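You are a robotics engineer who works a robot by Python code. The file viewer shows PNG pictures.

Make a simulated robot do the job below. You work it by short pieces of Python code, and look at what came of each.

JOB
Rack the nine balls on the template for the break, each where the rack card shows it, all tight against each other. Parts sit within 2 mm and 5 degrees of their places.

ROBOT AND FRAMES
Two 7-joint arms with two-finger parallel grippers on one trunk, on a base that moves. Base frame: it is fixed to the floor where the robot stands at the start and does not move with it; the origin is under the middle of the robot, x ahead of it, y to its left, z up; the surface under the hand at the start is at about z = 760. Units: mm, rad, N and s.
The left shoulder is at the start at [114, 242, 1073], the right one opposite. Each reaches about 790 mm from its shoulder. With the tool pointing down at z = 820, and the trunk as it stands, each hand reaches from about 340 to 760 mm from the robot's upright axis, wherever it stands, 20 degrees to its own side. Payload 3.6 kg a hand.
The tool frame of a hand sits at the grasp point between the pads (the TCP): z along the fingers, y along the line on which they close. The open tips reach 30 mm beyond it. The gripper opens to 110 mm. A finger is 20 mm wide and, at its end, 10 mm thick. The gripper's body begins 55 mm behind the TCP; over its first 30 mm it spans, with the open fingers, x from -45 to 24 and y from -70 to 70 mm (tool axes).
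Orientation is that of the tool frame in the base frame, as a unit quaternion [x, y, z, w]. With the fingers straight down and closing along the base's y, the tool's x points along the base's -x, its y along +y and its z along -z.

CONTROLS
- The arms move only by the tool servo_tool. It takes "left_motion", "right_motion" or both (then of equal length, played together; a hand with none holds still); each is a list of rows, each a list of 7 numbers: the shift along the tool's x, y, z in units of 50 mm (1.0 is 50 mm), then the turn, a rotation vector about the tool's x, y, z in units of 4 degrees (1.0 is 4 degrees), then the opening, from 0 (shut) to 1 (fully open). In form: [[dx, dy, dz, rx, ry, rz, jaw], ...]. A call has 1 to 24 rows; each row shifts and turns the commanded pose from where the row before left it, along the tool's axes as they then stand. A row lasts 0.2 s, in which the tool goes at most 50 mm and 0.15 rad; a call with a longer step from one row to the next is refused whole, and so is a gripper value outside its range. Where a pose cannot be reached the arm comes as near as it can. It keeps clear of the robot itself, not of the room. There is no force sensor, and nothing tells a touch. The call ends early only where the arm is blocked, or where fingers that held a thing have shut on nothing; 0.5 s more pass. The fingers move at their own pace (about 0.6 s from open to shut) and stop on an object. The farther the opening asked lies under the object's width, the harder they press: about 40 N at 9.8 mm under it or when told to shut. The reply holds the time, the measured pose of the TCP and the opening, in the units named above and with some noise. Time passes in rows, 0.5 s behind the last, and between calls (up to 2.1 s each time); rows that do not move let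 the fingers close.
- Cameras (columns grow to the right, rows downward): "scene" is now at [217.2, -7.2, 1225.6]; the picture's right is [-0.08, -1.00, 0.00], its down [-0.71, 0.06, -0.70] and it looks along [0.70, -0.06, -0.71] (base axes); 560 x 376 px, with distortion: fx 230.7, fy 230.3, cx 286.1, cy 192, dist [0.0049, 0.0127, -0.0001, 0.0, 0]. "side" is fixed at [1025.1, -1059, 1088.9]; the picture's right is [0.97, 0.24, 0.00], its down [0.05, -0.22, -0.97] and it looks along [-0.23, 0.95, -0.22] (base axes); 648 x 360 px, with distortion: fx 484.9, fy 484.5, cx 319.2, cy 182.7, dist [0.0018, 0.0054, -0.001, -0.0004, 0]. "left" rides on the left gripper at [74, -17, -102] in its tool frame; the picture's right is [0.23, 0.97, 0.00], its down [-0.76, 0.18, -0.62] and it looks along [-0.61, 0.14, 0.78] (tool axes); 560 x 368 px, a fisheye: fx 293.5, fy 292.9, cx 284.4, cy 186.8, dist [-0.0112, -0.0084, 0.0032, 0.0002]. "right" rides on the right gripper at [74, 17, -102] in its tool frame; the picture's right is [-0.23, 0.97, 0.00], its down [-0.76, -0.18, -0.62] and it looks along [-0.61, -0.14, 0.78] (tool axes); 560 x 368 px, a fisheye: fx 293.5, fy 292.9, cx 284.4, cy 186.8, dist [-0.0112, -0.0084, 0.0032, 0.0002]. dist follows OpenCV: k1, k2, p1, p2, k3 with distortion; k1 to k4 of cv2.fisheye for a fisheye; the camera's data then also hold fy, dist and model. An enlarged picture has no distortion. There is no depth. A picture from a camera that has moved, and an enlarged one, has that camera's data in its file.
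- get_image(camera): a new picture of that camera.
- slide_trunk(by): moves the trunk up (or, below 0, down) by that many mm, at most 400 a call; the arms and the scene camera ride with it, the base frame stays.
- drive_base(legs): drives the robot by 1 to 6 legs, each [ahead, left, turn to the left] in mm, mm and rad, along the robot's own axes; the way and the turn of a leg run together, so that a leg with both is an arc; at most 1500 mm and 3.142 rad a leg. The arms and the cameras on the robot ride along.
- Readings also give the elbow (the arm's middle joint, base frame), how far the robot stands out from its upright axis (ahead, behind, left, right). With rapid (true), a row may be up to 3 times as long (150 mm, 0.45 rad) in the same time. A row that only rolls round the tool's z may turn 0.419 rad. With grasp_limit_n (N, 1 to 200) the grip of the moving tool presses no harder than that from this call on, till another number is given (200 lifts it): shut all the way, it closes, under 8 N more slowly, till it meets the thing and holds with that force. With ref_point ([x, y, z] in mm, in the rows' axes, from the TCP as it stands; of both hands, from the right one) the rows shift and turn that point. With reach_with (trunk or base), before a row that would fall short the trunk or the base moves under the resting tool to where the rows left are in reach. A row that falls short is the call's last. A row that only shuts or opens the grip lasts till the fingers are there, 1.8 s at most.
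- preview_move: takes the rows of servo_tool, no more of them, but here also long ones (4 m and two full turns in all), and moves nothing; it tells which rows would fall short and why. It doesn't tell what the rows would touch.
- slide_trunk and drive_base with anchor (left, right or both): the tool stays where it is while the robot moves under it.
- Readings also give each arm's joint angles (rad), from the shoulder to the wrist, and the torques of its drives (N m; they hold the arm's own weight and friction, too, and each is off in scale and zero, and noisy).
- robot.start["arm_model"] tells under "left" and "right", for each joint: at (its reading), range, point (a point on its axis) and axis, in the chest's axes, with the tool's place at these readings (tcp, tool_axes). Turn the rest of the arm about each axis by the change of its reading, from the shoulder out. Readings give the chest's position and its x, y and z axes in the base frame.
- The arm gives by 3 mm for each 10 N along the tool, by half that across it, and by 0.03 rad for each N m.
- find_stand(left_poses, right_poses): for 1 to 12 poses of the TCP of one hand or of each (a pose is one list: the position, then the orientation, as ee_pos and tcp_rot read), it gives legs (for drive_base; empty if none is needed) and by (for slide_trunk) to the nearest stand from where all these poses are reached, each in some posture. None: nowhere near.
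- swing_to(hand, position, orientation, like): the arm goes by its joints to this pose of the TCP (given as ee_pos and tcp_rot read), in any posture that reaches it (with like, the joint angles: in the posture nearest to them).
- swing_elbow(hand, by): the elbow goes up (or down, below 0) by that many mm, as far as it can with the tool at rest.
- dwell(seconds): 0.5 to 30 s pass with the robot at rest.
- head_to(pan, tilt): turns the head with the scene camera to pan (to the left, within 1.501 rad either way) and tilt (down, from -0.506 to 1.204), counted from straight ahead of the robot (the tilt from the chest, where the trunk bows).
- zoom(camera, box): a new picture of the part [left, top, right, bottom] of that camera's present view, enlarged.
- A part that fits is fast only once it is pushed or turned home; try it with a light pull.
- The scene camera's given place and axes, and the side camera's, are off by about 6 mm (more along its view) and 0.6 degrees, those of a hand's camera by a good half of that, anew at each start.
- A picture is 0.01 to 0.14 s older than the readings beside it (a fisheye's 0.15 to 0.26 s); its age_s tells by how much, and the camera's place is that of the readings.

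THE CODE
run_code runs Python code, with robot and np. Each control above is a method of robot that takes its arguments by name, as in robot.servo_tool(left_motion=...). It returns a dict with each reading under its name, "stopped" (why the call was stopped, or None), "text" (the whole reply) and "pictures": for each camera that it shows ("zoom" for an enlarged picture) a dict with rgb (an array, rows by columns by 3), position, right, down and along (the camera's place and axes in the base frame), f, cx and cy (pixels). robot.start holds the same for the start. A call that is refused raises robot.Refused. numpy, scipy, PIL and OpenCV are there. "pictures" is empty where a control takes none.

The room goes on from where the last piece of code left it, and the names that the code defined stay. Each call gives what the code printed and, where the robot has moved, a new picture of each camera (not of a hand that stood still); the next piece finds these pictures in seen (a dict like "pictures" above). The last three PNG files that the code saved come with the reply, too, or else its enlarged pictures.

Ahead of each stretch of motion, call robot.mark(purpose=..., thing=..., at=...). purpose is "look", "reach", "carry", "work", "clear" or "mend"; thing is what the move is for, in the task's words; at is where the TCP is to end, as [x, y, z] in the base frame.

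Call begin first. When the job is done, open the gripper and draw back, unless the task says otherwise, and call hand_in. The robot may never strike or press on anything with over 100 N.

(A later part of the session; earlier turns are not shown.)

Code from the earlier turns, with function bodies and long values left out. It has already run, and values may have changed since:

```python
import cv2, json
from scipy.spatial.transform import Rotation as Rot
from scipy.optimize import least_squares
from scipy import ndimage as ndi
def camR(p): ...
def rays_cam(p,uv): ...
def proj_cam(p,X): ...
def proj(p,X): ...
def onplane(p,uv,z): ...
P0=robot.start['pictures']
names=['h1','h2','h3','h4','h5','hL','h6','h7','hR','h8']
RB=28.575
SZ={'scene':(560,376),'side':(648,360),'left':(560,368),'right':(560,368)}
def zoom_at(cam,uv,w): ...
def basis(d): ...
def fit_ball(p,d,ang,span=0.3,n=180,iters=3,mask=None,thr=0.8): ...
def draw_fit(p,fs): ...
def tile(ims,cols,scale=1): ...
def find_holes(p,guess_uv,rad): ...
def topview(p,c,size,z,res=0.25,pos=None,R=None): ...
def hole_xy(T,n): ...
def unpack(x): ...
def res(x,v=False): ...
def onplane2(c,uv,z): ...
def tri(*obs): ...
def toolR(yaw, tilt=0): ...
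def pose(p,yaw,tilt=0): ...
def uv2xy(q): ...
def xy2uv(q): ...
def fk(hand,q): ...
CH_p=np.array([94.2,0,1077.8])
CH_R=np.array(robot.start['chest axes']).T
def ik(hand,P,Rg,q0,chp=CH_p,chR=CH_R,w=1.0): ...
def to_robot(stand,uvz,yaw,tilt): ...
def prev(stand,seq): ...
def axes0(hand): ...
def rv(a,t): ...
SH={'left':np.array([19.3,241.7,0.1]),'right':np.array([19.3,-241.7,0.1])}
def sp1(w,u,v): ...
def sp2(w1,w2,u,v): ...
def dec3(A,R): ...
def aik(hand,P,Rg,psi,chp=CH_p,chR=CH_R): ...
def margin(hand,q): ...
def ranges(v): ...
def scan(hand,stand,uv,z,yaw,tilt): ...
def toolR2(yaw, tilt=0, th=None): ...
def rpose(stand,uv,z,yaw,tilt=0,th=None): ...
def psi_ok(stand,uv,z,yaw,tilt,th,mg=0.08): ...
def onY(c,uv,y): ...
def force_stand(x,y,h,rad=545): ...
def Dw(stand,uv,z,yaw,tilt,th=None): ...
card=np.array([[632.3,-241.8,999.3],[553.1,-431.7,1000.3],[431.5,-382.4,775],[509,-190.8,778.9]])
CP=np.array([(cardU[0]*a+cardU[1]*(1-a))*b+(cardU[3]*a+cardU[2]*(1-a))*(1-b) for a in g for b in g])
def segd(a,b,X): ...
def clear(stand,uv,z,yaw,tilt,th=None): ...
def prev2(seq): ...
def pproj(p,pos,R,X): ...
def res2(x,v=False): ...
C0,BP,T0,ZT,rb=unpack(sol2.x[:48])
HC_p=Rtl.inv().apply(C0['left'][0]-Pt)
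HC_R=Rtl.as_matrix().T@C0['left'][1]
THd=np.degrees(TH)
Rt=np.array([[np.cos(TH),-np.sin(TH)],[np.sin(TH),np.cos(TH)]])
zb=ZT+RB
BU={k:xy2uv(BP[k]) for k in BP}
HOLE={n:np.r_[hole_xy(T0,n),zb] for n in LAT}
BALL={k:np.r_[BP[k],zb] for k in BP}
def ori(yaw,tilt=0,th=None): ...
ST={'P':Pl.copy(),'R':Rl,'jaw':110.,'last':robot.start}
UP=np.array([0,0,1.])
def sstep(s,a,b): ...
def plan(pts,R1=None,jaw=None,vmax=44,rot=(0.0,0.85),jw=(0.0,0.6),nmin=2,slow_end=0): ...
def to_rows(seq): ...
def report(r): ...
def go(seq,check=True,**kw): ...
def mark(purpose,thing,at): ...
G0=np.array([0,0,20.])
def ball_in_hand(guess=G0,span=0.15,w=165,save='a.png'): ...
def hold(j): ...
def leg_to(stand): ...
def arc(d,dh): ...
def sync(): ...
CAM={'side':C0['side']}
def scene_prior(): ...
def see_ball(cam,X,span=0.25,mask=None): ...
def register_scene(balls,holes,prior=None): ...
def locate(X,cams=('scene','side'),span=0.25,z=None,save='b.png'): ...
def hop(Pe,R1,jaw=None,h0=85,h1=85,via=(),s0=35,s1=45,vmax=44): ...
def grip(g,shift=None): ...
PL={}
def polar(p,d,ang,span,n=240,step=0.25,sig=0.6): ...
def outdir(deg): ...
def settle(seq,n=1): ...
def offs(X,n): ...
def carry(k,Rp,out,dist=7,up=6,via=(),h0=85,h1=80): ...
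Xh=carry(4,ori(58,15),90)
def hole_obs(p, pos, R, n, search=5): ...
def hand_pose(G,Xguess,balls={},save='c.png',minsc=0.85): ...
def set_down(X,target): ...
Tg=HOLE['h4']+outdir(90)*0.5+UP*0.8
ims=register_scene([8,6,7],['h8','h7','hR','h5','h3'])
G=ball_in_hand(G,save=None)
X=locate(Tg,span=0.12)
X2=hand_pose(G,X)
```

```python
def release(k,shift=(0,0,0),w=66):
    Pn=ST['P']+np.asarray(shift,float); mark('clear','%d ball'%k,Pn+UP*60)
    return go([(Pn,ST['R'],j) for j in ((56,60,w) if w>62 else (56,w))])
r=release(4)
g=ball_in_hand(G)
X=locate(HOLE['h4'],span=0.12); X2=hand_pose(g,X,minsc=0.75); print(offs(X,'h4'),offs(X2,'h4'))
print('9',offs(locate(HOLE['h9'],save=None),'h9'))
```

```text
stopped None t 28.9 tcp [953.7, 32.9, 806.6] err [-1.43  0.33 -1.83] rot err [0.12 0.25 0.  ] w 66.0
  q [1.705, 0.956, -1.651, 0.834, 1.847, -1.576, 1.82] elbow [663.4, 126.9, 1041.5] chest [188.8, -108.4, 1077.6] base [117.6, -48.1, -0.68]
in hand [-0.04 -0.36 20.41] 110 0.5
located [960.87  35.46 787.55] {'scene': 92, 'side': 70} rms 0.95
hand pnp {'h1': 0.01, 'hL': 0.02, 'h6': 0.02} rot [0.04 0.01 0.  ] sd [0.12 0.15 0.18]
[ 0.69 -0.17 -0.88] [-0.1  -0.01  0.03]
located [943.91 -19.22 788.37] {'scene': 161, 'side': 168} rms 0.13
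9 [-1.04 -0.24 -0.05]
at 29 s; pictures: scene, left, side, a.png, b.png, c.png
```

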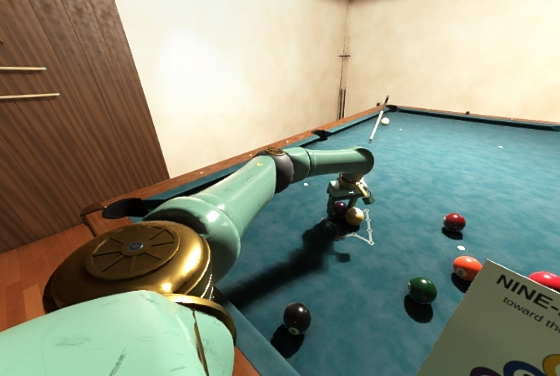

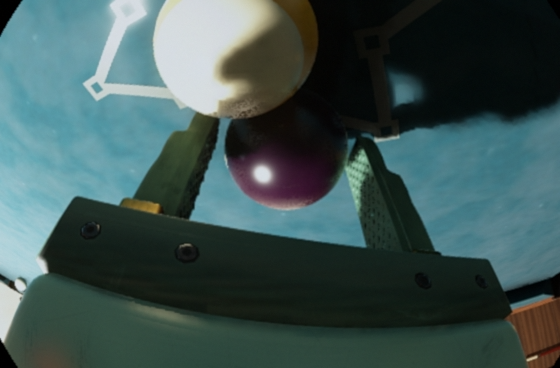

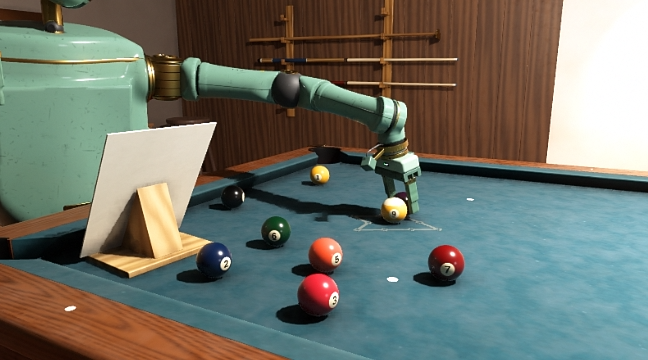

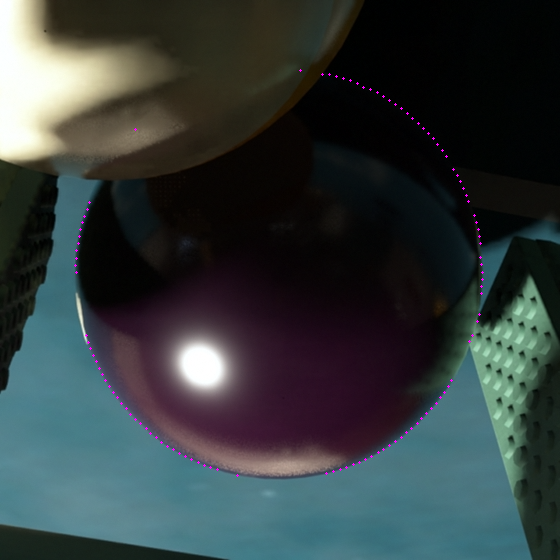

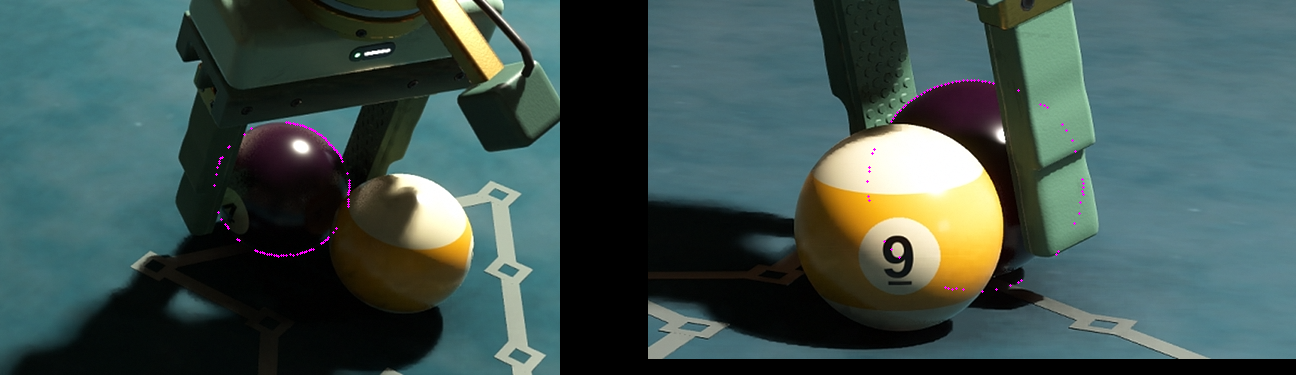

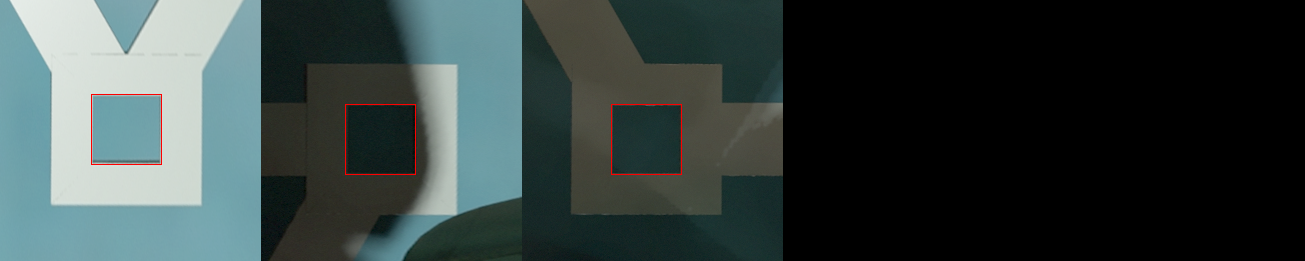

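```python
ims=[]
for X_ in (card[0]+[2,-1.4,-2],card[1]+[2,-1.4,-2]):
    for c in ('side','scene'):
        uv=pproj(P0[c],*CAM[c],X_)[0]
        if uv[0]>SZ[c][0]: continue
        p=zoom_at(c,uv,100); im=p['rgb'].copy(); q=pproj(p,*CAM[c],X_)[0]; cv2.circle(im,(int(q[0]),int(q[1])),4,(255,0,0),1); ims.append(im); print(c,p['f']/np.linalg.norm(X_-CAM[c][0]))
tile(ims,3,0.7).save('a.png')
CPw=np.c_[CP[:,:2]@Rt.T,CP[:,2]]+[2,-1.4,-2]
BOX=[((-24,-72,-100),(24,72,-45)),((-47,-28,-100),(0,28,-55)),((-12,-58,-50),(12,58,30)),((-42,-42,-140),(42,42,-100)),((40,-45,-140),(104,10,-88))]
def hand_clear(P,Rg,X):
    Xt=Rg.inv().apply(X-P); return min(np.linalg.norm(np.maximum(0,np.maximum(np.array(a)-Xt,Xt-np.array(b))),axis=-1).min() for a,b in BOX)
def chest_of(stand):
    Rz=Rot.from_euler('z',stand[2]+THd,degrees=True).as_matrix(); return Rz@CH_p+np.r_[uv2xy(stand[:2]),0],Rz@CH_R
def arm_clear(P,Rg,ch,psis=(75,90,105)):
    S=ch[0]+ch[1]@SH['left']; W=P-Rg.apply([0,0,190]); o=[]
    for ps in psis:
        s=aik('left',P,Rg.as_matrix(),np.radians(ps),*ch)
        if s: E=s[0][1]; o.append(min(segd(S,E,CPw),segd(E,W,CPw))-48)
    return (min(o) if o else -1),hand_clear(P,Rg,CPw),np.linalg.norm(W-S)
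SB=(143,80,-58); chB=chest_of(SB)
for yaw in (-90,-70,-50):
    for tilt,th in ((0,0),(12,180),(20,180),(12,215),(20,215),(20,240)):
        Rg=ori(yaw,tilt,th); print(yaw,tilt,th,np.round(arm_clear(BALL[2]-Rg.apply(G0),Rg,chB)),ranges(psi_ok(SB,BU[2],zb,yaw,tilt,th)))
for a in ((-28,20),(-40,22),(-50,25)):
    Rg=ori(*a); print('b3',a,np.round(arm_clear(BALL[3]-Rg.apply(G0),Rg,chB)))
for a in ((-10,38),(-10,42)):
    Rg=ori(*a); print('b7',a,np.round(arm_clear(BALL[7]-Rg.apply(G0),Rg,chB)))
```

```text
side 3.440437758101631
scene 2.9012130514165926
side 3.968194394998077
-90 0 0 [ 14.  61. 466.] 60..120
-90 12 180 [ 35.  83. 501.] 60..120
-90 20 180 [ 43.  97. 524.] 60..120
-90 12 215 [ 39.  80. 480.] 60..120
-90 20 215 [ 56.  90. 492.] 60..120
-90 20 240 [ 50.  80. 462.] 70..120
-70 0 0 [ 14.  35. 466.] 60..120
-70 12 180 [ 35.  58. 501.] 60..120
-70 20 180 [ 43.  77. 524.] 60..120
-70 12 215 [ 39.  56. 480.] 60..120
-70 20 215 [ 56.  73. 492.] 60..120
-70 20 240 [ 50.  65. 462.] 70..120
-50 0 0 [ 14.  19. 466.] 60..120
-50 12 180 [ 35.  40. 501.] 60..120
-50 20 180 [ 43.  58. 524.] 60..120
-50 12 215 [ 39.  37. 480.] 60..120
-50 20 215 [ 56.  51. 492.] 60..120
-50 20 240 [ 50.  41. 462.] 70..120
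b3 (-28, 20) [ 35. 179. 584.]
b3 (-40, 22) [ 50. 184. 579.]
b3 (-50, 25) [ 64. 194. 575.]
b7 (-10, 38) [147. 279. 582.]
b7 (-10, 42) [156. 282. 573.]
at 29 s; pictures: a.png
```

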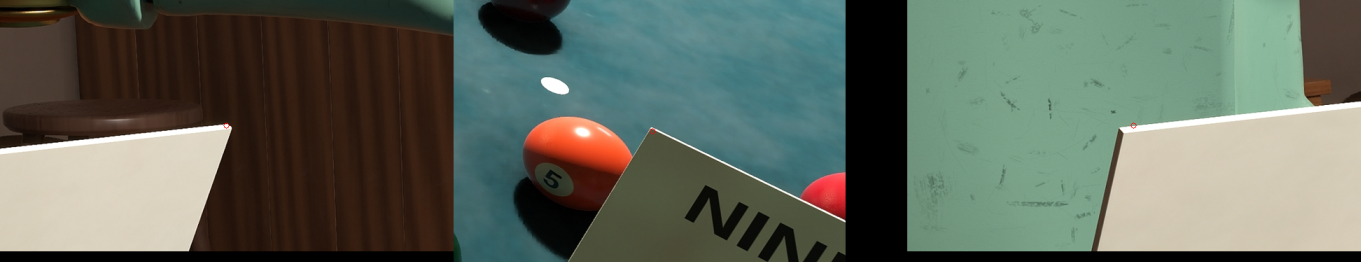

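```python
for yaw,tilt in ((35,-20),(25,-20),(15,-20),(25,-25)):
    Rg=ori(yaw,tilt); print(yaw,tilt,[np.round(arm_clear(BALL[2]+UP*h-Rg.apply(G0),Rg,chB)) for h in (0,30,60)],ranges(psi_ok(SB,BU[2],zb,yaw,tilt,None)),ranges(psi_ok(SB,BU[2],zb+60,yaw,tilt,None)))
PL[4]=HOLE['h4'].copy()
Rm=ori(40,0); Pm=np.r_[uv2xy((850,90)),zb+100]
mark('reach','2 ball',Pm)
Ps=ST['P']; r=go(plan([Ps+UP*15,Ps+UP*85,Pm],Rm,78,rot=(0.18,1),jw=(0.18,0.8)))
leg=arc(*leg_to(SB)); print(leg)
r=robot.drive_base(legs=[leg],anchor='left'); ST['last']=r; print(r['text']); sync()
print(xy2uv(r['robot x, y, heading'][:2]),np.degrees(r['robot x, y, heading'][2])-THd)
```

```text
35 -20 [array([ 56.,  65., 492.]), array([ 57.,  57., 487.]), array([ 63.,  49., 484.])] 60..120 70..120
25 -20 [array([ 55.,  62., 502.]), array([ 56.,  53., 498.]), array([ 62.,  44., 496.])] 60..120 60..120
15 -20 [array([ 51.,  60., 512.]), array([ 53.,  50., 508.]), array([ 59.,  41., 505.])] 60..120 60..120
25 -25 [array([ 63.,  74., 513.]), array([ 64.,  63., 508.]), array([ 69.,  53., 505.])] 60..120 70..120
stopped None t 31.3 tcp [844.9, -142.7, 888.0] err [ 1.77 -2.21 -0.42] rot err [ 0.36 -0.04  0.33] w 76.8
  q [1.901, 0.838, -1.67, 1.178, 2.224, -1.874, 2.051] elbow [668.5, 87.5, 1085.0] chest [188.7, -108.5, 1077.9] base [117.6, -48.1, -0.68]
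[-49.93437154730553, 84.1718327265386, -0.6028886602165676]
t: 37.0
left_ee_pos: [843.0, -151.5, 888.1]
left_tcp_rot: [-0.205, 0.979, 0.001, 0.002]
left_gripper_width: 76.8
left_joint angles: [1.967, 1.768, -1.648, 1.679, 2.203, -1.983, 2.272]
left_joint torques: [3.29, -1.33, 6.97, 0.5, -0.01, 0.11, -0.14]
left_elbow: [710.7, 105.9, 1065.0]
right_ee_pos: [75.2, -404.2, 1064.4]
right_tcp_rot: [0.604, 0.797, 0.001, 0.0]
right_gripper_width: 110.2
right_joint angles: [2.29, 0.867, -1.429, 2.122, -1.885, 2.285, -2.63]
right_joint torques: [11.46, -1.46, 6.28, -3.09, -0.21, -0.18, -0.09]
right_elbow: [-201.1, -390.3, 1172.6]
trunk travel left (down, up): [-189.0, 574.0]
robot x, y, heading: [163.6, 33.8, -1.295]
stands out: [458.0, 321.0, 667.0, 526.0]
chest position: [184.0, -56.2, 1075.3]
chest axes: [[0.2602, -0.9286, -0.2647], [0.9629, 0.2699, -0.0001], [0.0715, -0.2549, 0.9643]]
head pan, tilt: [1.15, 0.552]
[148.61  76.3 ] -58.69392865383956
at 37 s; pictures: scene, right, left, side
```

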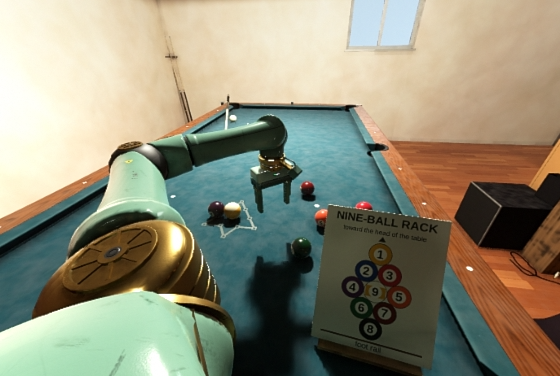

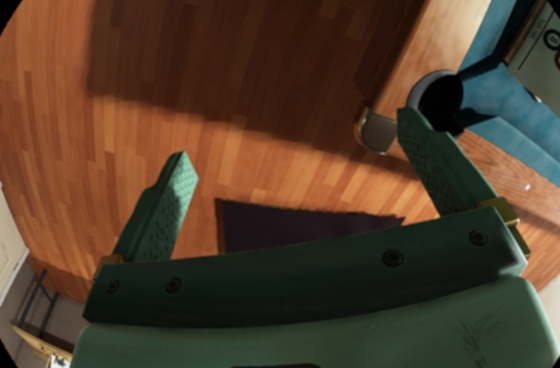

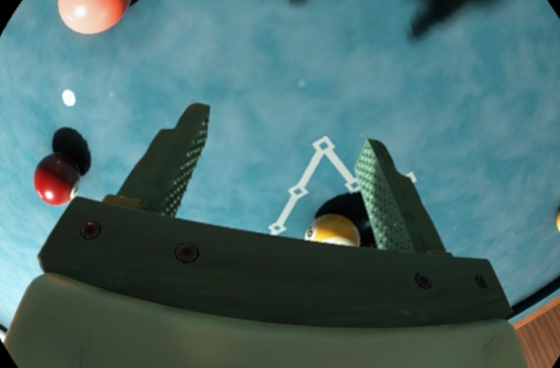

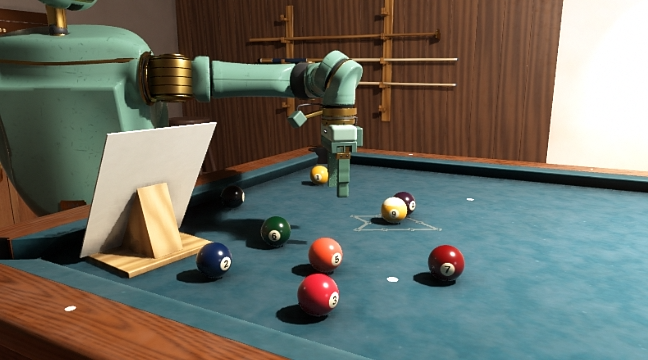

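```python
def chest_now(): r=ST['last']; return np.array(r['chest position'],float),np.array(r['chest axes'],float).T
def audit(seq,skip=()):
    ch=chest_now(); Bs={k:PL.get(k,BALL[k]) for k in BALL if k not in skip}; mb={k:1e9 for k in Bs}; ma=mh=1e9; md=0
    prevp=(ST['P'],ST['R'],ST['jaw'])
    for s in seq:
        for t in (0.25,0.5,0.75,1):
            P=prevp[0]+(s[0]-prevp[0])*t; Rg=prevp[1]*Rot.from_rotvec((prevp[1].inv()*s[1]).as_rotvec()*t); j=max(56,prevp[2]+(s[2]-prevp[2])*t)/2
            bx=[b for i,b in enumerate(BOX) if i!=2]+[((-10,j,8),(10,j+10.5,30)),((-10,-j-10.5,8),(10,-j,30)),((-10,j,-50),(10,j+16,8)),((-10,-j-16,-50),(10,-j,8))]
            for k,X in Bs.items():
                Xt=Rg.inv().apply(X-P)
                d=min(np.linalg.norm(np.maximum(0,np.maximum(np.array(a)-Xt,Xt-np.array(b)))) for a,b in bx)-RB
                if skip: d=min(d,np.linalg.norm(Xt-G)-2*RB)
                mb[k]=min(mb[k],d)
        a,h,D=arm_clear(s[0],s[1],ch); ma=min(ma,a); mh=min(mh,h); md=max(md,D); prevp=s
    print('rows',len(seq),'card: arm',round(ma),'hand',round(mh),'Dmax',round(md),'balls',{k:round(float(v),1) for k,v in mb.items() if v<40})
    return min(ma,mh),min(mb.values())
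ims=register_scene([6,7],['h8','h7','hR','h5','h3','h6','h1'])
print('9',offs(locate(HOLE['h9'],save=None),'h9'),'4',offs(locate(HOLE['h4'],span=0.1),'h4'))
Rg=ori(30,-22); Pg=BALL[2]-Rg.apply(G0); ax=Rg.apply([0,0,-1])
seq=plan([Pg+ax*90,Pg+ax*25,Pg],Rg,78,rot=(0,0.6))
c,b=audit(seq)
if c>30 and b>5:
    mark('reach','2 ball',Pg); r=go(settle(seq)); g=ball_in_hand(G0+[0,0,2])
```

```text
scene corr [ 0.58  0.31  0.52 -0.06  0.04 -0.  ] {6: 0.11, 7: 0.1, 'h8': 0.14, 'h7': 0.02, 'hR': 0.15, 'h5': 0.13, 'h3': 0.21, 'h6': 0.04, 'h1': 0.13}
located [943.92 -19.21 788.41] {'scene': 158, 'side': 169} rms 0.11
located [960.06  35.78 788.39] {'scene': 142, 'side': 103} rms 0.2
9 [-1.02 -0.22 -0.02] 4 [-0.17 -0.08 -0.04]
rows 11 card: arm 60 hand 67 Dmax 498 balls {2: 10.4}
stopped None t 39.6 tcp [691.7, -377.0, 805.3] err [-0.47 -0.17 -1.67] rot err [-0.04  0.07 -0.21] w 76.8
  q [1.733, 1.155, -1.71, 1.405, 2.395, -1.499, 2.128] elbow [726.6, -79.8, 1050.2] chest [184.2, -56.5, 1074.9] base [163.6, 33.7, -1.295]
in hand [-0.44  3.1  20.03] 145 0.58
at 40 s; pictures: scene, left, side, b.png, a.png
```

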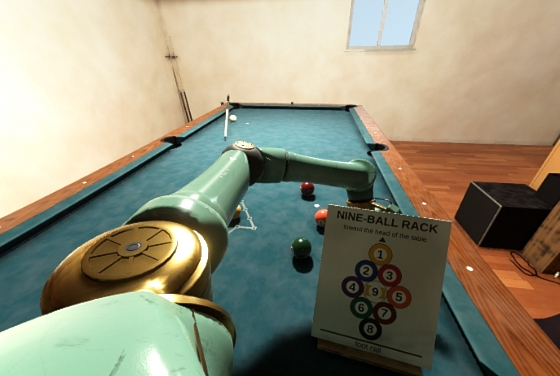

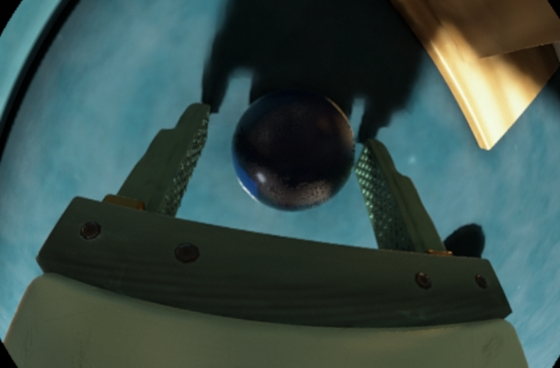

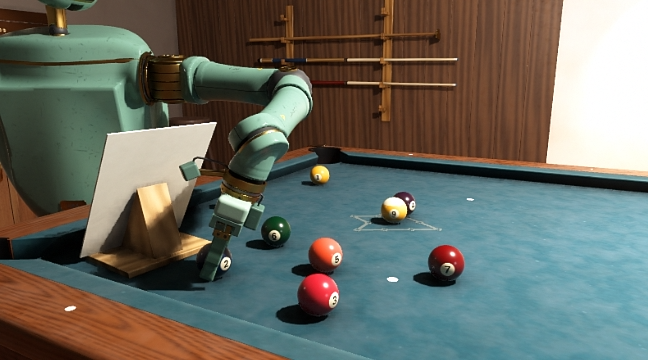

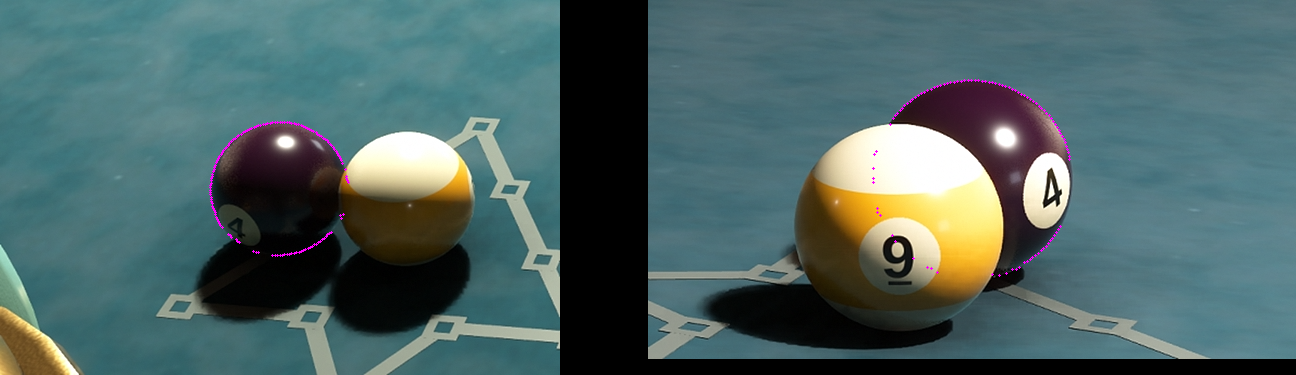

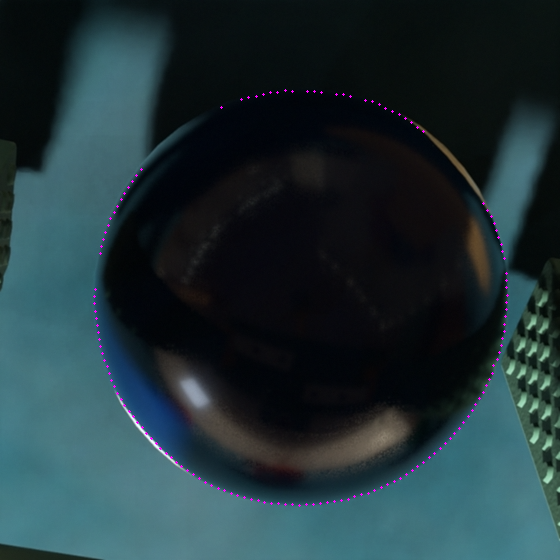

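```python
PL[9]=np.array([943.92,-19.21,zb])
r=grip(g,[0,2.5,0]); G=ball_in_hand(G0,save=None)
def carry(k,Rp,out,dist=7,up=6,via=(),h0=85,h1=80,lift=UP,rot0=25):
    n='h%d'%k; Pf=HOLE[n]-Rp.apply(G); o=outdir(out)
    Pe=Pf+o*dist+UP*up; Ps=ST['P']
    pts=[Ps+lift*15,Ps+lift*h0]+list(via)+[Pe+UP*h1+o*14,Pe+UP*18+o*5,Pe]
    L=np.linalg.norm(np.diff(np.array([Ps]+pts),axis=0),axis=1).sum()-45
    seq=plan(pts,Rp,rot=(rot0/L,1-60/L)); c,b=audit(seq,skip=(k,))
    assert c>25 and b>3.5,(c,b)
    mark('carry','%d ball'%k,Pf); go(settle(seq,2))
    return HOLE[n]+o*dist+UP*up
def W_(u,v,h): return np.r_[uv2xy((u,v)),zb+h]
Xh=carry(2,ori(0,8),0,lift=ax,h0=90,via=[W_(960,170,115)],rot0=60)
G=ball_in_hand(G)
X2=hand_pose(G,Xh,minsc=0.8); print(offs(X2,'h2'))
```

```text
stopped None t 40.7 tcp [690.7, -375.1, 805.2] err [-0.84 -0.69 -1.77] rot err [-0.04  0.07 -0.21] w 56.4
  q [1.733, 1.164, -1.71, 1.419, 2.391, -1.497, 2.133] elbow [724.1, -79.4, 1051.5] chest [184.2, -56.6, 1074.9] base [163.6, 33.7, -1.295]
in hand [ 0.65 -0.09 18.5 ] 110 0.43
rows 17 card: arm 62 hand 66 Dmax 568 balls {4: 6.5, 9: 7.5}
stopped None t 44.6 tcp [1005.1, -6.0, 810.7] err [-0.11  0.23 -2.13] rot err [-0.23  0.4  -0.18] w 56.4
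  q [1.861, 1.745, -1.866, 0.927, 2.126, -1.44, 0.609] elbow [712.3, 99.2, 1054.5] chest [183.7, -57.1, 1074.3] base [163.6, 33.7, -1.295]
in hand [ 0.52 -0.13 18.5 ] 130 0.46
hand pnp {'h3': 0.0} rot [-0.   -0.    0.01] sd [0.8  0.79 1.8 ]
[8.19 0.61 6.36]
at 45 s; pictures: scene, left, side, a.png, c.png
```

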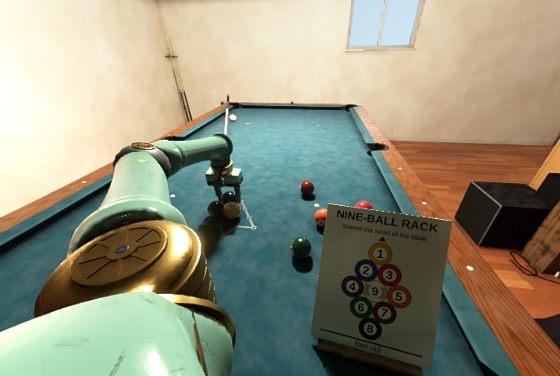

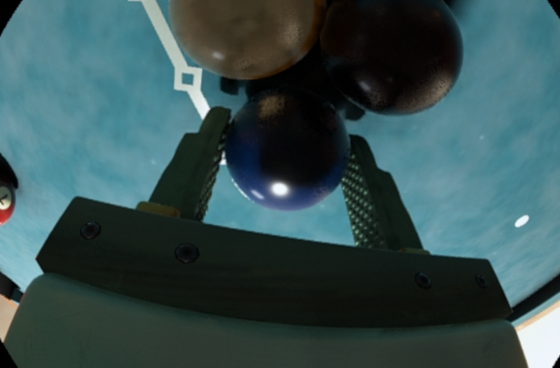

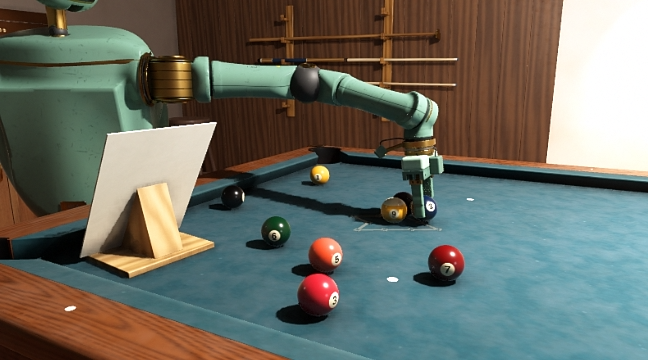

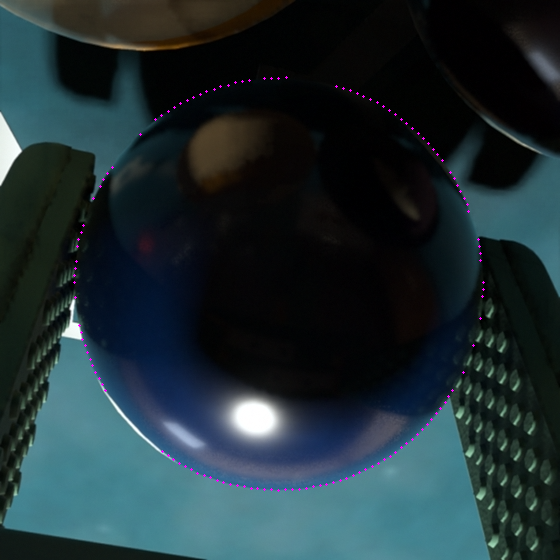

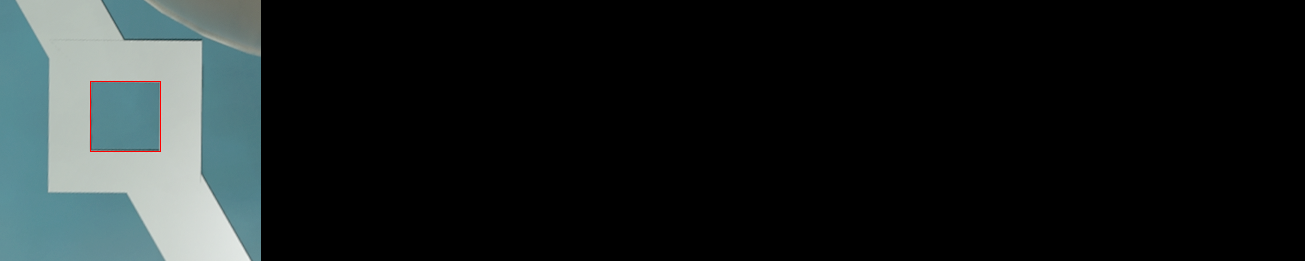

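```python
def occluded(cam,Xc_pts,self_k):
    o=CAM[cam][0]; D=Xc_pts-o; Ln=np.linalg.norm(D,axis=1); D=D/Ln[:,None]; occ=np.zeros(len(D),bool)
    for k in BALL:
        if k==self_k: continue
        X=PL.get(k,BALL[k]); t=D@(X-o); occ|=(np.linalg.norm(np.cross(D,X-o),axis=1)<RB+1.2)&(t<Ln+8)&(t>0)
    r=ST['last']; P=np.array(r['left_ee_pos']); Rg=Rot.from_quat(r['left_tcp_rot']); j=r['left_gripper_width']/2
    bx=[((-10,j,8),(10,j+11,30)),((-10,-j-11,8),(10,-j,30)),((-10,j,-50),(10,j+16,8)),((-10,-j-16,-50),(10,-j,8))]
    if cam!='left': bx+=[((-24,-62,-100),(24,62,-55)),((-47,-28,-100),(0,28,-55)),((58,-38,-128),(100,2,-86))]
    ot=Rg.inv().apply(o-P); Dt=Rg.inv().apply(D)
    for a,b in bx:
        t1=(np.array(a)-1.5-ot)/Dt; t2=(np.array(b)+1.5-ot)/Dt; tn=np.minimum(t1,t2).max(1); tf=np.maximum(t1,t2).min(1)
        occ|=(tn<tf)&(tn<Ln)&(tf>0)
    return occ
def edges(cam,k,X,sr=3.0,fixed=True):
    pos,R=CAM[cam]; Xc=(X-pos)@R; Dn=np.linalg.norm(Xc); uv=proj_cam(P0[cam],Xc)[0]
    p=zoom_at(cam,uv,max(SZ[cam][0]/8,(2.5 if cam=='left' else 5)*RB/Dn*P0[cam]['f']))
    d=Xc/Dn; ang=np.arcsin(RB/Dn); rng=np.random.default_rng(0); ppm=p['f']/Dn
    for span in (sr/RB,0.9/RB):
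        prof,rr,D,uv=polar(p,d,ang,span,n=200,sig=0.8); prof=np.sqrt(np.clip(prof,0,None)+8)
        prof=ndi.uniform_filter1d(prof,5,axis=0,mode='wrap')[::4]; D=D[::4]; uv=uv[::4]; n=len(D)
        gr=np.linalg.norm(np.gradient(prof,axis=1),axis=2); j=gr.argmax(1); i=np.arange(n); E=D[i,j]; e=uv[i,j]
        H,W=p['rgb'].shape[:2]; wt=np.clip(gr[i,j]/0.08,0,1)
        ok=(j>1)&(j<len(rr)-2)&(e[:,0]>3)&(e[:,1]>3)&(e[:,0]<W-4)&(e[:,1]<H-4)&~occluded(cam,pos+(D[:,len(rr)//2]@R.T)*Dn*np.cos(ang),k)&(wt>0.25)
        E=E[ok]; e=e[ok]; wt=wt[ok]
        if len(E)<12: return None
        a,b=basis(d); t=np.arctan2(E@b,E@a); y=(np.arccos(E@d)-ang)*Dn; A=np.c_[np.cos(t),np.sin(t),np.ones(len(t))]; best=(-1,None)
        pw=30 if fixed else 0.05
        for _ in range(300):
            s=rng.choice(len(E),2 if fixed else 3,replace=False); x=np.linalg.lstsq(np.r_[A[s],[[0,0,pw]]],np.r_[y[s],-0.05*pw],rcond=None)[0]
            if np.hypot(x[0],x[1])>sr*1.2: continue
            inl=abs(A@x-y)<max(0.15,0.8/ppm); sc=wt[inl].sum()
            if sc>best[0]: best=(sc,inl)
        inl=best[1]
        if inl is None: return None
        for _ in range(2):
            x=np.linalg.lstsq(np.r_[A[inl],[[0,0,pw]]],np.r_[y[inl],-0.05*pw],rcond=None)[0]; inl=abs(A@x-y)<max(0.15,0.8/ppm)
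        d=d+(a*x[0]+b*x[1])/Dn; d/=np.linalg.norm(d)
        if not fixed: ang+=x[2]/Dn
    return dict(p=p,pts=e[inl],E=E[inl],n=int(inl.sum()),d=d)
def cone_res(E,Xc,sd): return (np.linalg.norm(np.cross(E,Xc),axis=1)-RB+0.05)/sd/np.sqrt(max(len(E),60)/4)
def loc2(k,X=None,cams=('scene','side'),flat=True,sr=3.0,ims=None):
    X=PL[k] if X is None else X; fs={c:edges(c,k,X,sr) for c in cams}; fs={c:f for c,f in fs.items() if f and f['n']>15}
    def rs(x): return np.concatenate([cone_res(f['E'],(x-CAM[c][0])@CAM[c][1],0.12) for c,f in fs.items()]+[(x-X)/5,[(x[2]-zb)/0.15*flat]])
    s=least_squares(rs,X)
    if ims is not None: ims+=[cv2.resize(draw_fit(f['p'],[f]),None,fx=.7,fy=.7) for f in fs.values()]
    print(k,'off',offs(s.x,'h%d'%k),{c:f['n'] for c,f in fs.items()},'sd',np.sqrt(np.diag(np.linalg.inv(s.jac.T@s.jac))))
    return s.x
def held(k,G,Xg,nb=(),ext=('side','scene'),save='c.png',minsc=0.8):
    Rr=Rot.from_quat(ST['last']['left_tcp_rot']); x=np.zeros(6)
    def campose(x):
        Rn=Rot.from_rotvec(x[3:])*Rr; return Xg+x[:3]-Rn.apply(G)+Rn.apply(HC_p),Rn.as_matrix()@HC_R
    for it in range(2):
        pos,R=CAM['left']=campose(x); PL[k]=Xg+x[:3]; ob=[]; ims=[]
        for n in names:
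            Xw=np.r_[HOLE[n][:2],ZT+0.3]; Xc=(Xw-pos)@R
            if Xc[2]<0.4*np.linalg.norm(Xc) or occluded('left',Xw[None],None)[0]: continue
            uv=proj_cam(P0['left'],Xc)[0]
            if not(8<uv[0]<552 and 5<uv[1]<250): continue
            d,sc,top=hole_obs(zoom_at('left',uv,70),pos,R,n)
            if sc>minsc: ob.append((n,Xw,d)); ims.append(top)
        sr=3.5 if it==0 else 1.5
        bo={j:edges('left',j,PL[j],sr,fixed=False) for j in nb}; bo={j:f for j,f in bo.items() if f and f['n']>30}
        eo={c:edges(c,k,PL[k],sr) for c in ext}; eo={c:f for c,f in eo.items() if f and f['n']>30}
        ims+=[cv2.resize(draw_fit(f['p'],[f]),None,fx=.55,fy=.55) for f in list(bo.values())+list(eo.values())]
        def parts(x):
            pos,R=campose(x); o={'pr':np.r_[x[:3]/3,x[3:]/0.003]}
            for n,Xw,d in ob: o[n]=np.cross((Xw-pos)@R,d)/0.12
            for j,f in bo.items(): o[j]=cone_res(f['E'],(PL[j]-pos)@R,0.4 if j==9 else 0.18)
            for c,f in eo.items(): o[c]=cone_res(f['E'],(Xg+x[:3]-CAM[c][0])@CAM[c][1],0.2)
            return o
        s=least_squares(lambda x:np.concatenate(list(parts(x).values())),x,x_scale='jac'); x=s.x
    CAM['left']=campose(x); PL[k]=Xg+x[:3]
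    print('held',k,'off',offs(PL[k],'h%d'%k),{n:round(float(np.linalg.norm(v)),1) for n,v in parts(x).items()},'sd',np.sqrt(np.diag(np.linalg.inv(s.jac.T@s.jac)))[:3])
    if save and ims: tile(ims,4).save(save)
    return PL[k].copy()
ims=register_scene([6,7],['h8','h7','hR','h5'])
X=held(2,G,Xh,nb=(4,9))
```

```text
scene corr [ 0.98  0.4   0.11 -0.08  0.02 -0.01] {6: 0.02, 7: 0.01, 'hR': 0.09, 'h5': 0.08}
held 2 off [8.83 0.1  4.99] {'pr': 1.0, 'h3': 0.7, 4: 0.8, 9: 1.0, 'side': 1.4, 'scene': 1.9} sd [0.08 0.1  0.11]
at 45 s; pictures: c.png
```

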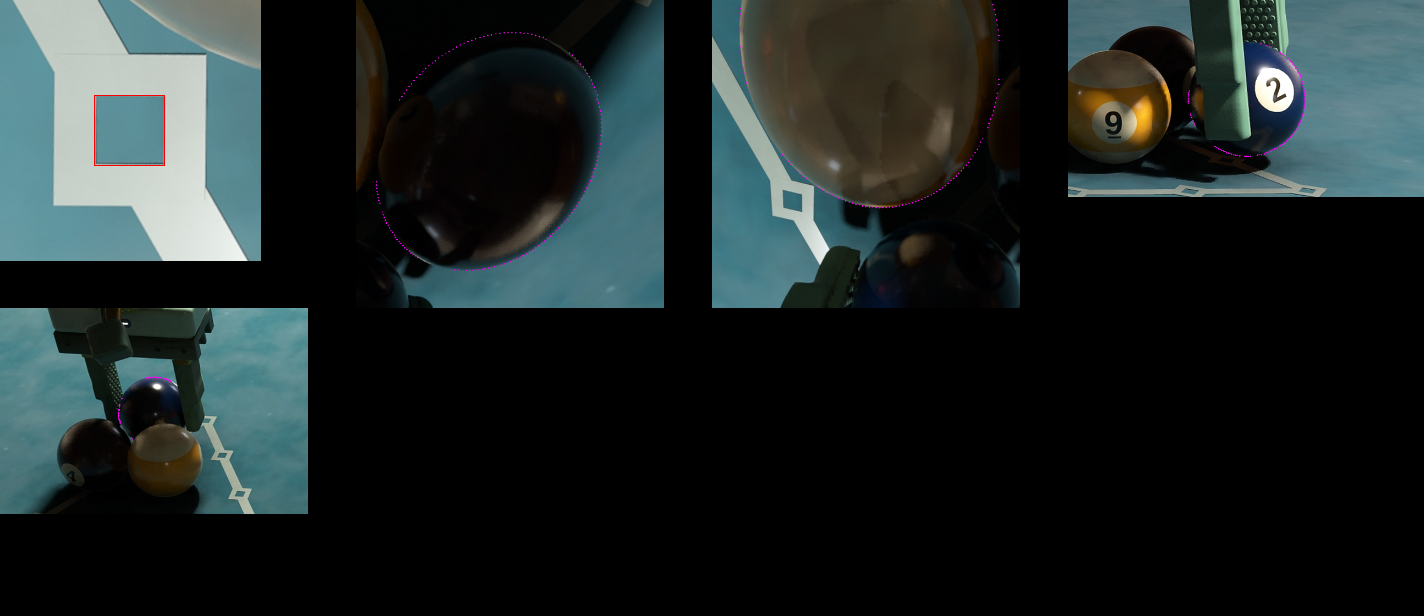

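```python
def place(k,X,out,nb,reg,dout=0.6,dz=0.7,w=66,tol=1.3):
    global G
    n='h%d'%k; Tg=HOLE[n]+outdir(out)*dout+UP*dz
    set_down(X,Tg); register_scene(*reg); X=held(k,G,Tg,nb=nb)
    e=X-HOLE[n]
    if np.hypot(e[0],e[1])<tol and e[2]<1.4:
        release(k,w=w); g=ball_in_hand(G); X=held(k,g,HOLE[n].copy(),nb=nb); return True,X
    return False,X
ok,X=place(2,X,0,(4,9),([6,7],['hR','h5']))
PL[9]=loc2(9)
```

```text
stopped None t 45.7 tcp [997.0, -5.9, 807.4] err [-0.25 -1.77 -1.14] rot err [-0.13  0.38 -0.06] w 56.4
  q [1.848, 1.778, -1.861, 0.993, 2.103, -1.422, 0.639] elbow [709.7, 106.4, 1063.4] chest [183.7, -57.2, 1074.3] base [163.6, 33.7, -1.295]
scene corr [ 1.    0.62  0.09 -0.11  0.03 -0.01] {6: 0.03, 7: 0.01, 'hR': 0.16, 'h5': 0.13}
held 2 off [ 1.55 -0.49  1.62] {'pr': 1.1, 'h3': 3.0, 4: 4.3, 9: 1.3, 'side': 7.9} sd [0.08 0.12 0.12]
9 off [-1.02 -0.21 -0.15] {'scene': 180, 'side': 158} sd [0.07 0.09 0.06]
at 46 s; pictures: scene, left, side, c.png
```

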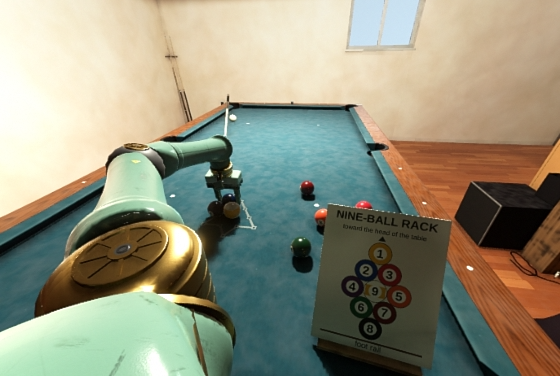

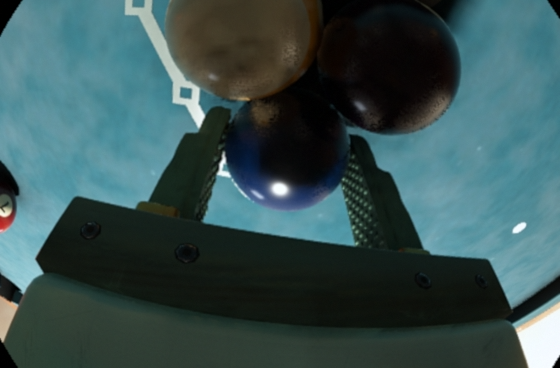

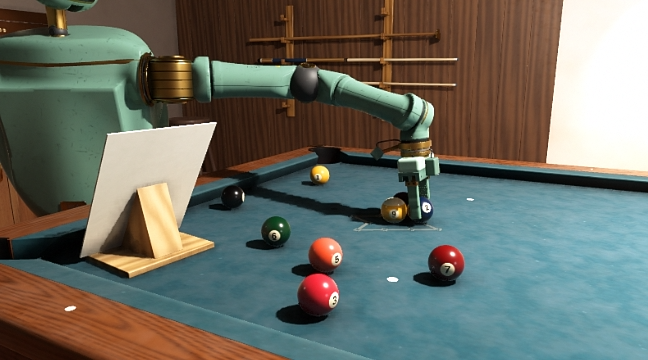

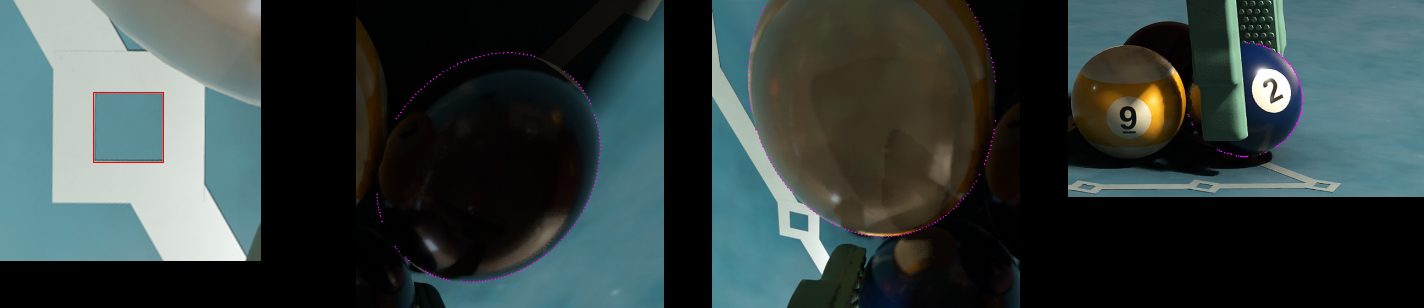

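```python
Xa=held(2,G,X,nb=(4,9),ext=(),save=None)
ims=[]; Xb=loc2(2,X,flat=False,ims=ims); tile(ims,2).save('a.png')
```

```text
held 2 off [ 2.13 -0.32  1.31] {'pr': 0.3, 'h3': 0.1, 4: 0.7, 9: 1.2} sd [0.12 0.12 0.21]
2 off [ 0.55 -0.81  1.27] {'scene': 25, 'side': 97} sd [0.08 0.2  0.08]
at 46 s; pictures: a.png
```

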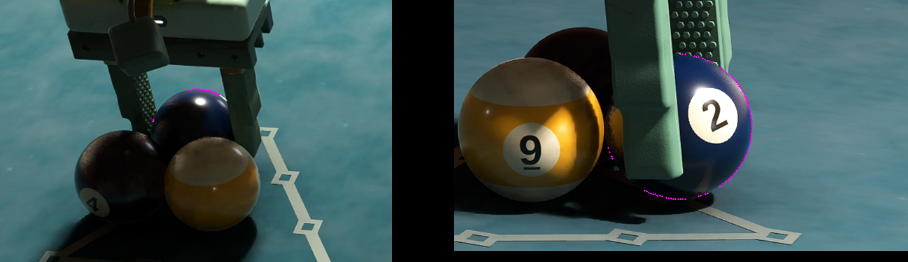

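```python
def release(k,shift=(0,0,0),w=66):
    Pn=ST['P']+np.asarray(shift,float); mark('clear','%d ball'%k,Pn+UP*60)
    js=((52,) if np.linalg.norm(shift)>0 else ())+((56,60,w) if w>62 else (56,w))
    return go([(Pn,ST['R'],j) for j in js])
r=release(2,outdir(90)*0.4-UP*0.7)
g=ball_in_hand(G); register_scene([6,7],['hR','h5']); X=held(2,g,HOLE['h2'].copy(),nb=(4,9)); PL[9]=loc2(9)
```

```text
stopped None t 47.4 tcp [998.2, -5.3, 806.1] err [ 0.84 -1.56 -1.74] rot err [ 0.03 -0.11  0.06] w 65.8
  q [1.847, 1.782, -1.862, 1.0, 2.098, -1.41, 0.639] elbow [709.4, 111.2, 1061.9] chest [183.5, -57.1, 1074.3] base [163.6, 33.7, -1.295]
in hand [ 1.13 -0.01 17.88] 108 0.52
scene corr [ 0.99  0.62  0.07 -0.11  0.03 -0.01] {6: 0.03, 7: 0.01, 'hR': 0.18, 'h5': 0.15}
held 2 off [-0.11  0.23 -0.23] {'pr': 1.3, 'h3': 1.4, 4: 2.9, 9: 1.1, 'side': 1.6, 'scene': 5.3} sd [0.08 0.1  0.11]
9 off [-0.96 -0.23 -0.12] {'scene': 196, 'side': 151} sd [0.08 0.09 0.06]
at 47 s; pictures: scene, left, side, a.png, c.png
```

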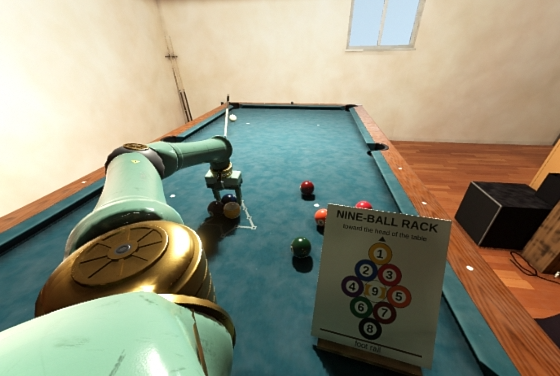

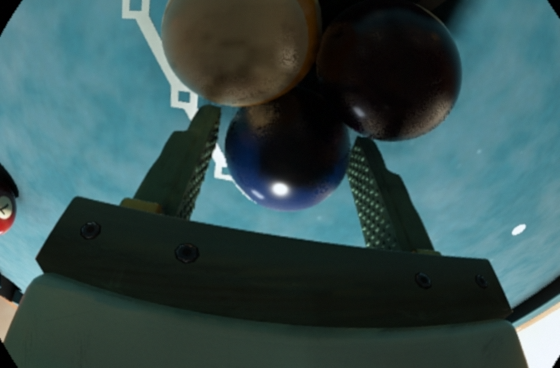

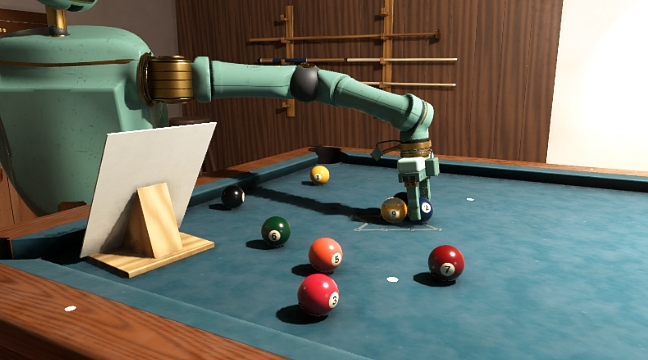

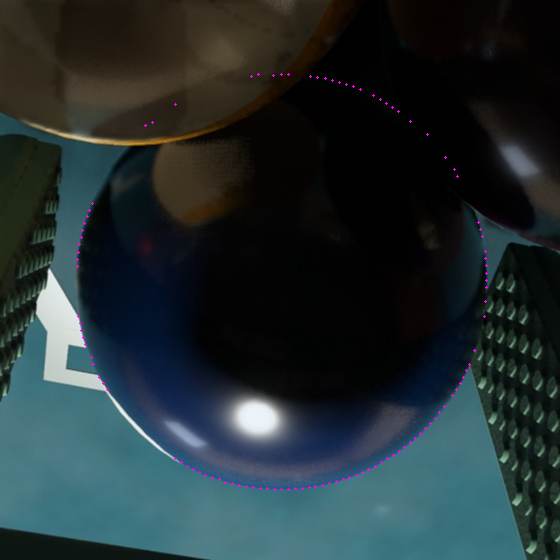

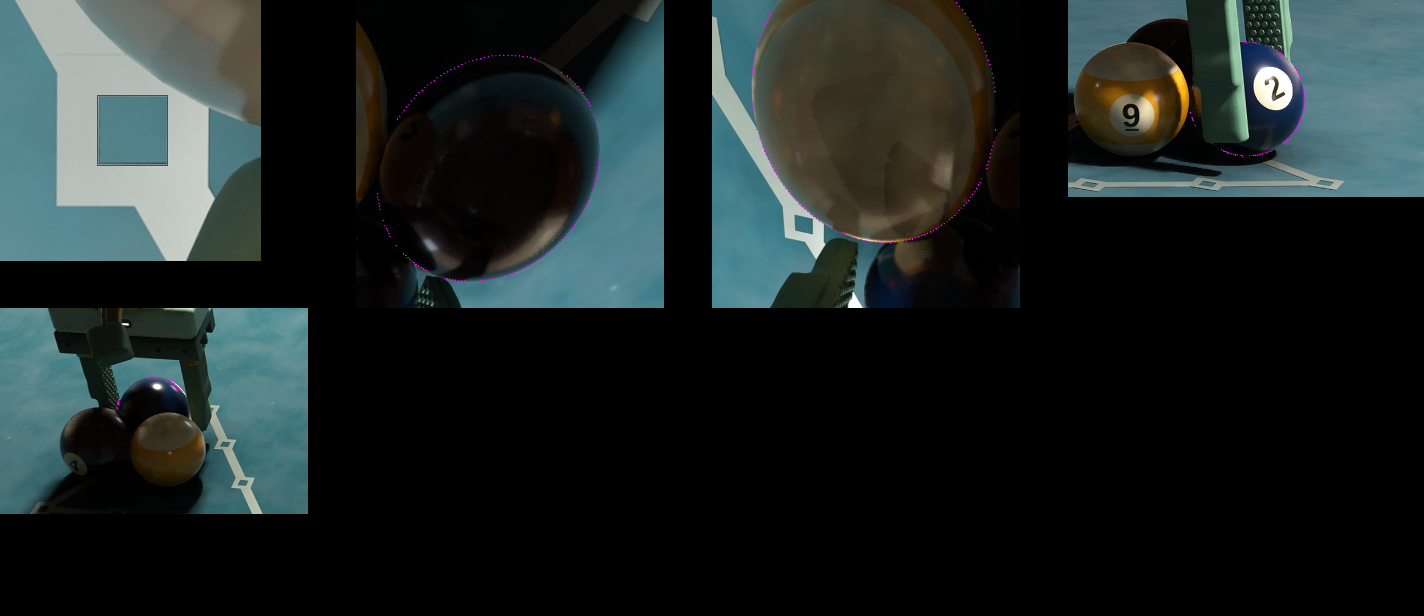

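```python
PL[2]=HOLE['h2'].copy()
def set_down(X,target):
    d=target-X; P0_=ST['P'].copy(); seq=[]
    for a,b in ((0.5,0.45),(0.8,0.75),(0.95,0.93),(1,1),(1,1),(1,1)): seq.append((P0_+np.r_[d[:2]*a,d[2]*b],ST['R'],ST['jaw']))
    return go(seq)
def reach(k,Rg,via=(),gp=G0,h1=85,ns=1,minb=2.5,cmin=30):
    Pg=BALL[k]-Rg.apply(gp); seq=hop(Pg,Rg,78,via=via,h1=h1); c,b=audit(seq); assert c>cmin and b>minb,(c,b)
    mark('reach','%d ball'%k,Pg); go(settle(seq,ns)); return ball_in_hand(gp+[0,0,1])
ST['P']=ST['P']+[0.6,-0.8,-1.2]   # tracked aim corrected by the measured offset
g=reach(3,ori(-50,24),via=[W_(960,20,105)],h1=75)
register_scene([6,7],['h8','hR','h5','h7'])
for k in (9,4,2): loc2(k)
```

```text
rows 17 card: arm 64 hand 152 Dmax 572 balls {2: 4.2, 3: 10.4, 4: 11.2, 5: 35.2, 9: 12.1}
stopped None t 51.4 tcp [875.5, -454.9, 806.6] err [-0.91 -0.19 -0.09] rot err [-0.17  0.1   0.1 ] w 77.8
  q [1.653, 0.97, -1.555, 0.848, 1.885, -1.143, 0.346] elbow [705.4, -136.4, 1030.3] chest [183.5, -57.5, 1074.1] base [163.6, 33.7, -1.295]
in hand [ 2.64  0.17 20.08] 155 0.39
scene corr [  0.85 -15.62 -15.45   1.77  -1.17  -0.05] {6: 0.09, 7: 0.08, 'h8': 0.5, 'hR': 11.62}
9 off [-0.46 -2.79  0.03] {'scene': 71, 'side': 152} sd [0.07 0.09 0.06]
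4 off [1.1  0.3  0.67] {'scene': 60, 'side': 66} sd [0.1  0.1  0.06]
2 off [-0.96  2.54 -0.7 ] {'scene': 26, 'side': 156} sd [0.08 0.14 0.07]
at 51 s; pictures: scene, left, side, a.png
```

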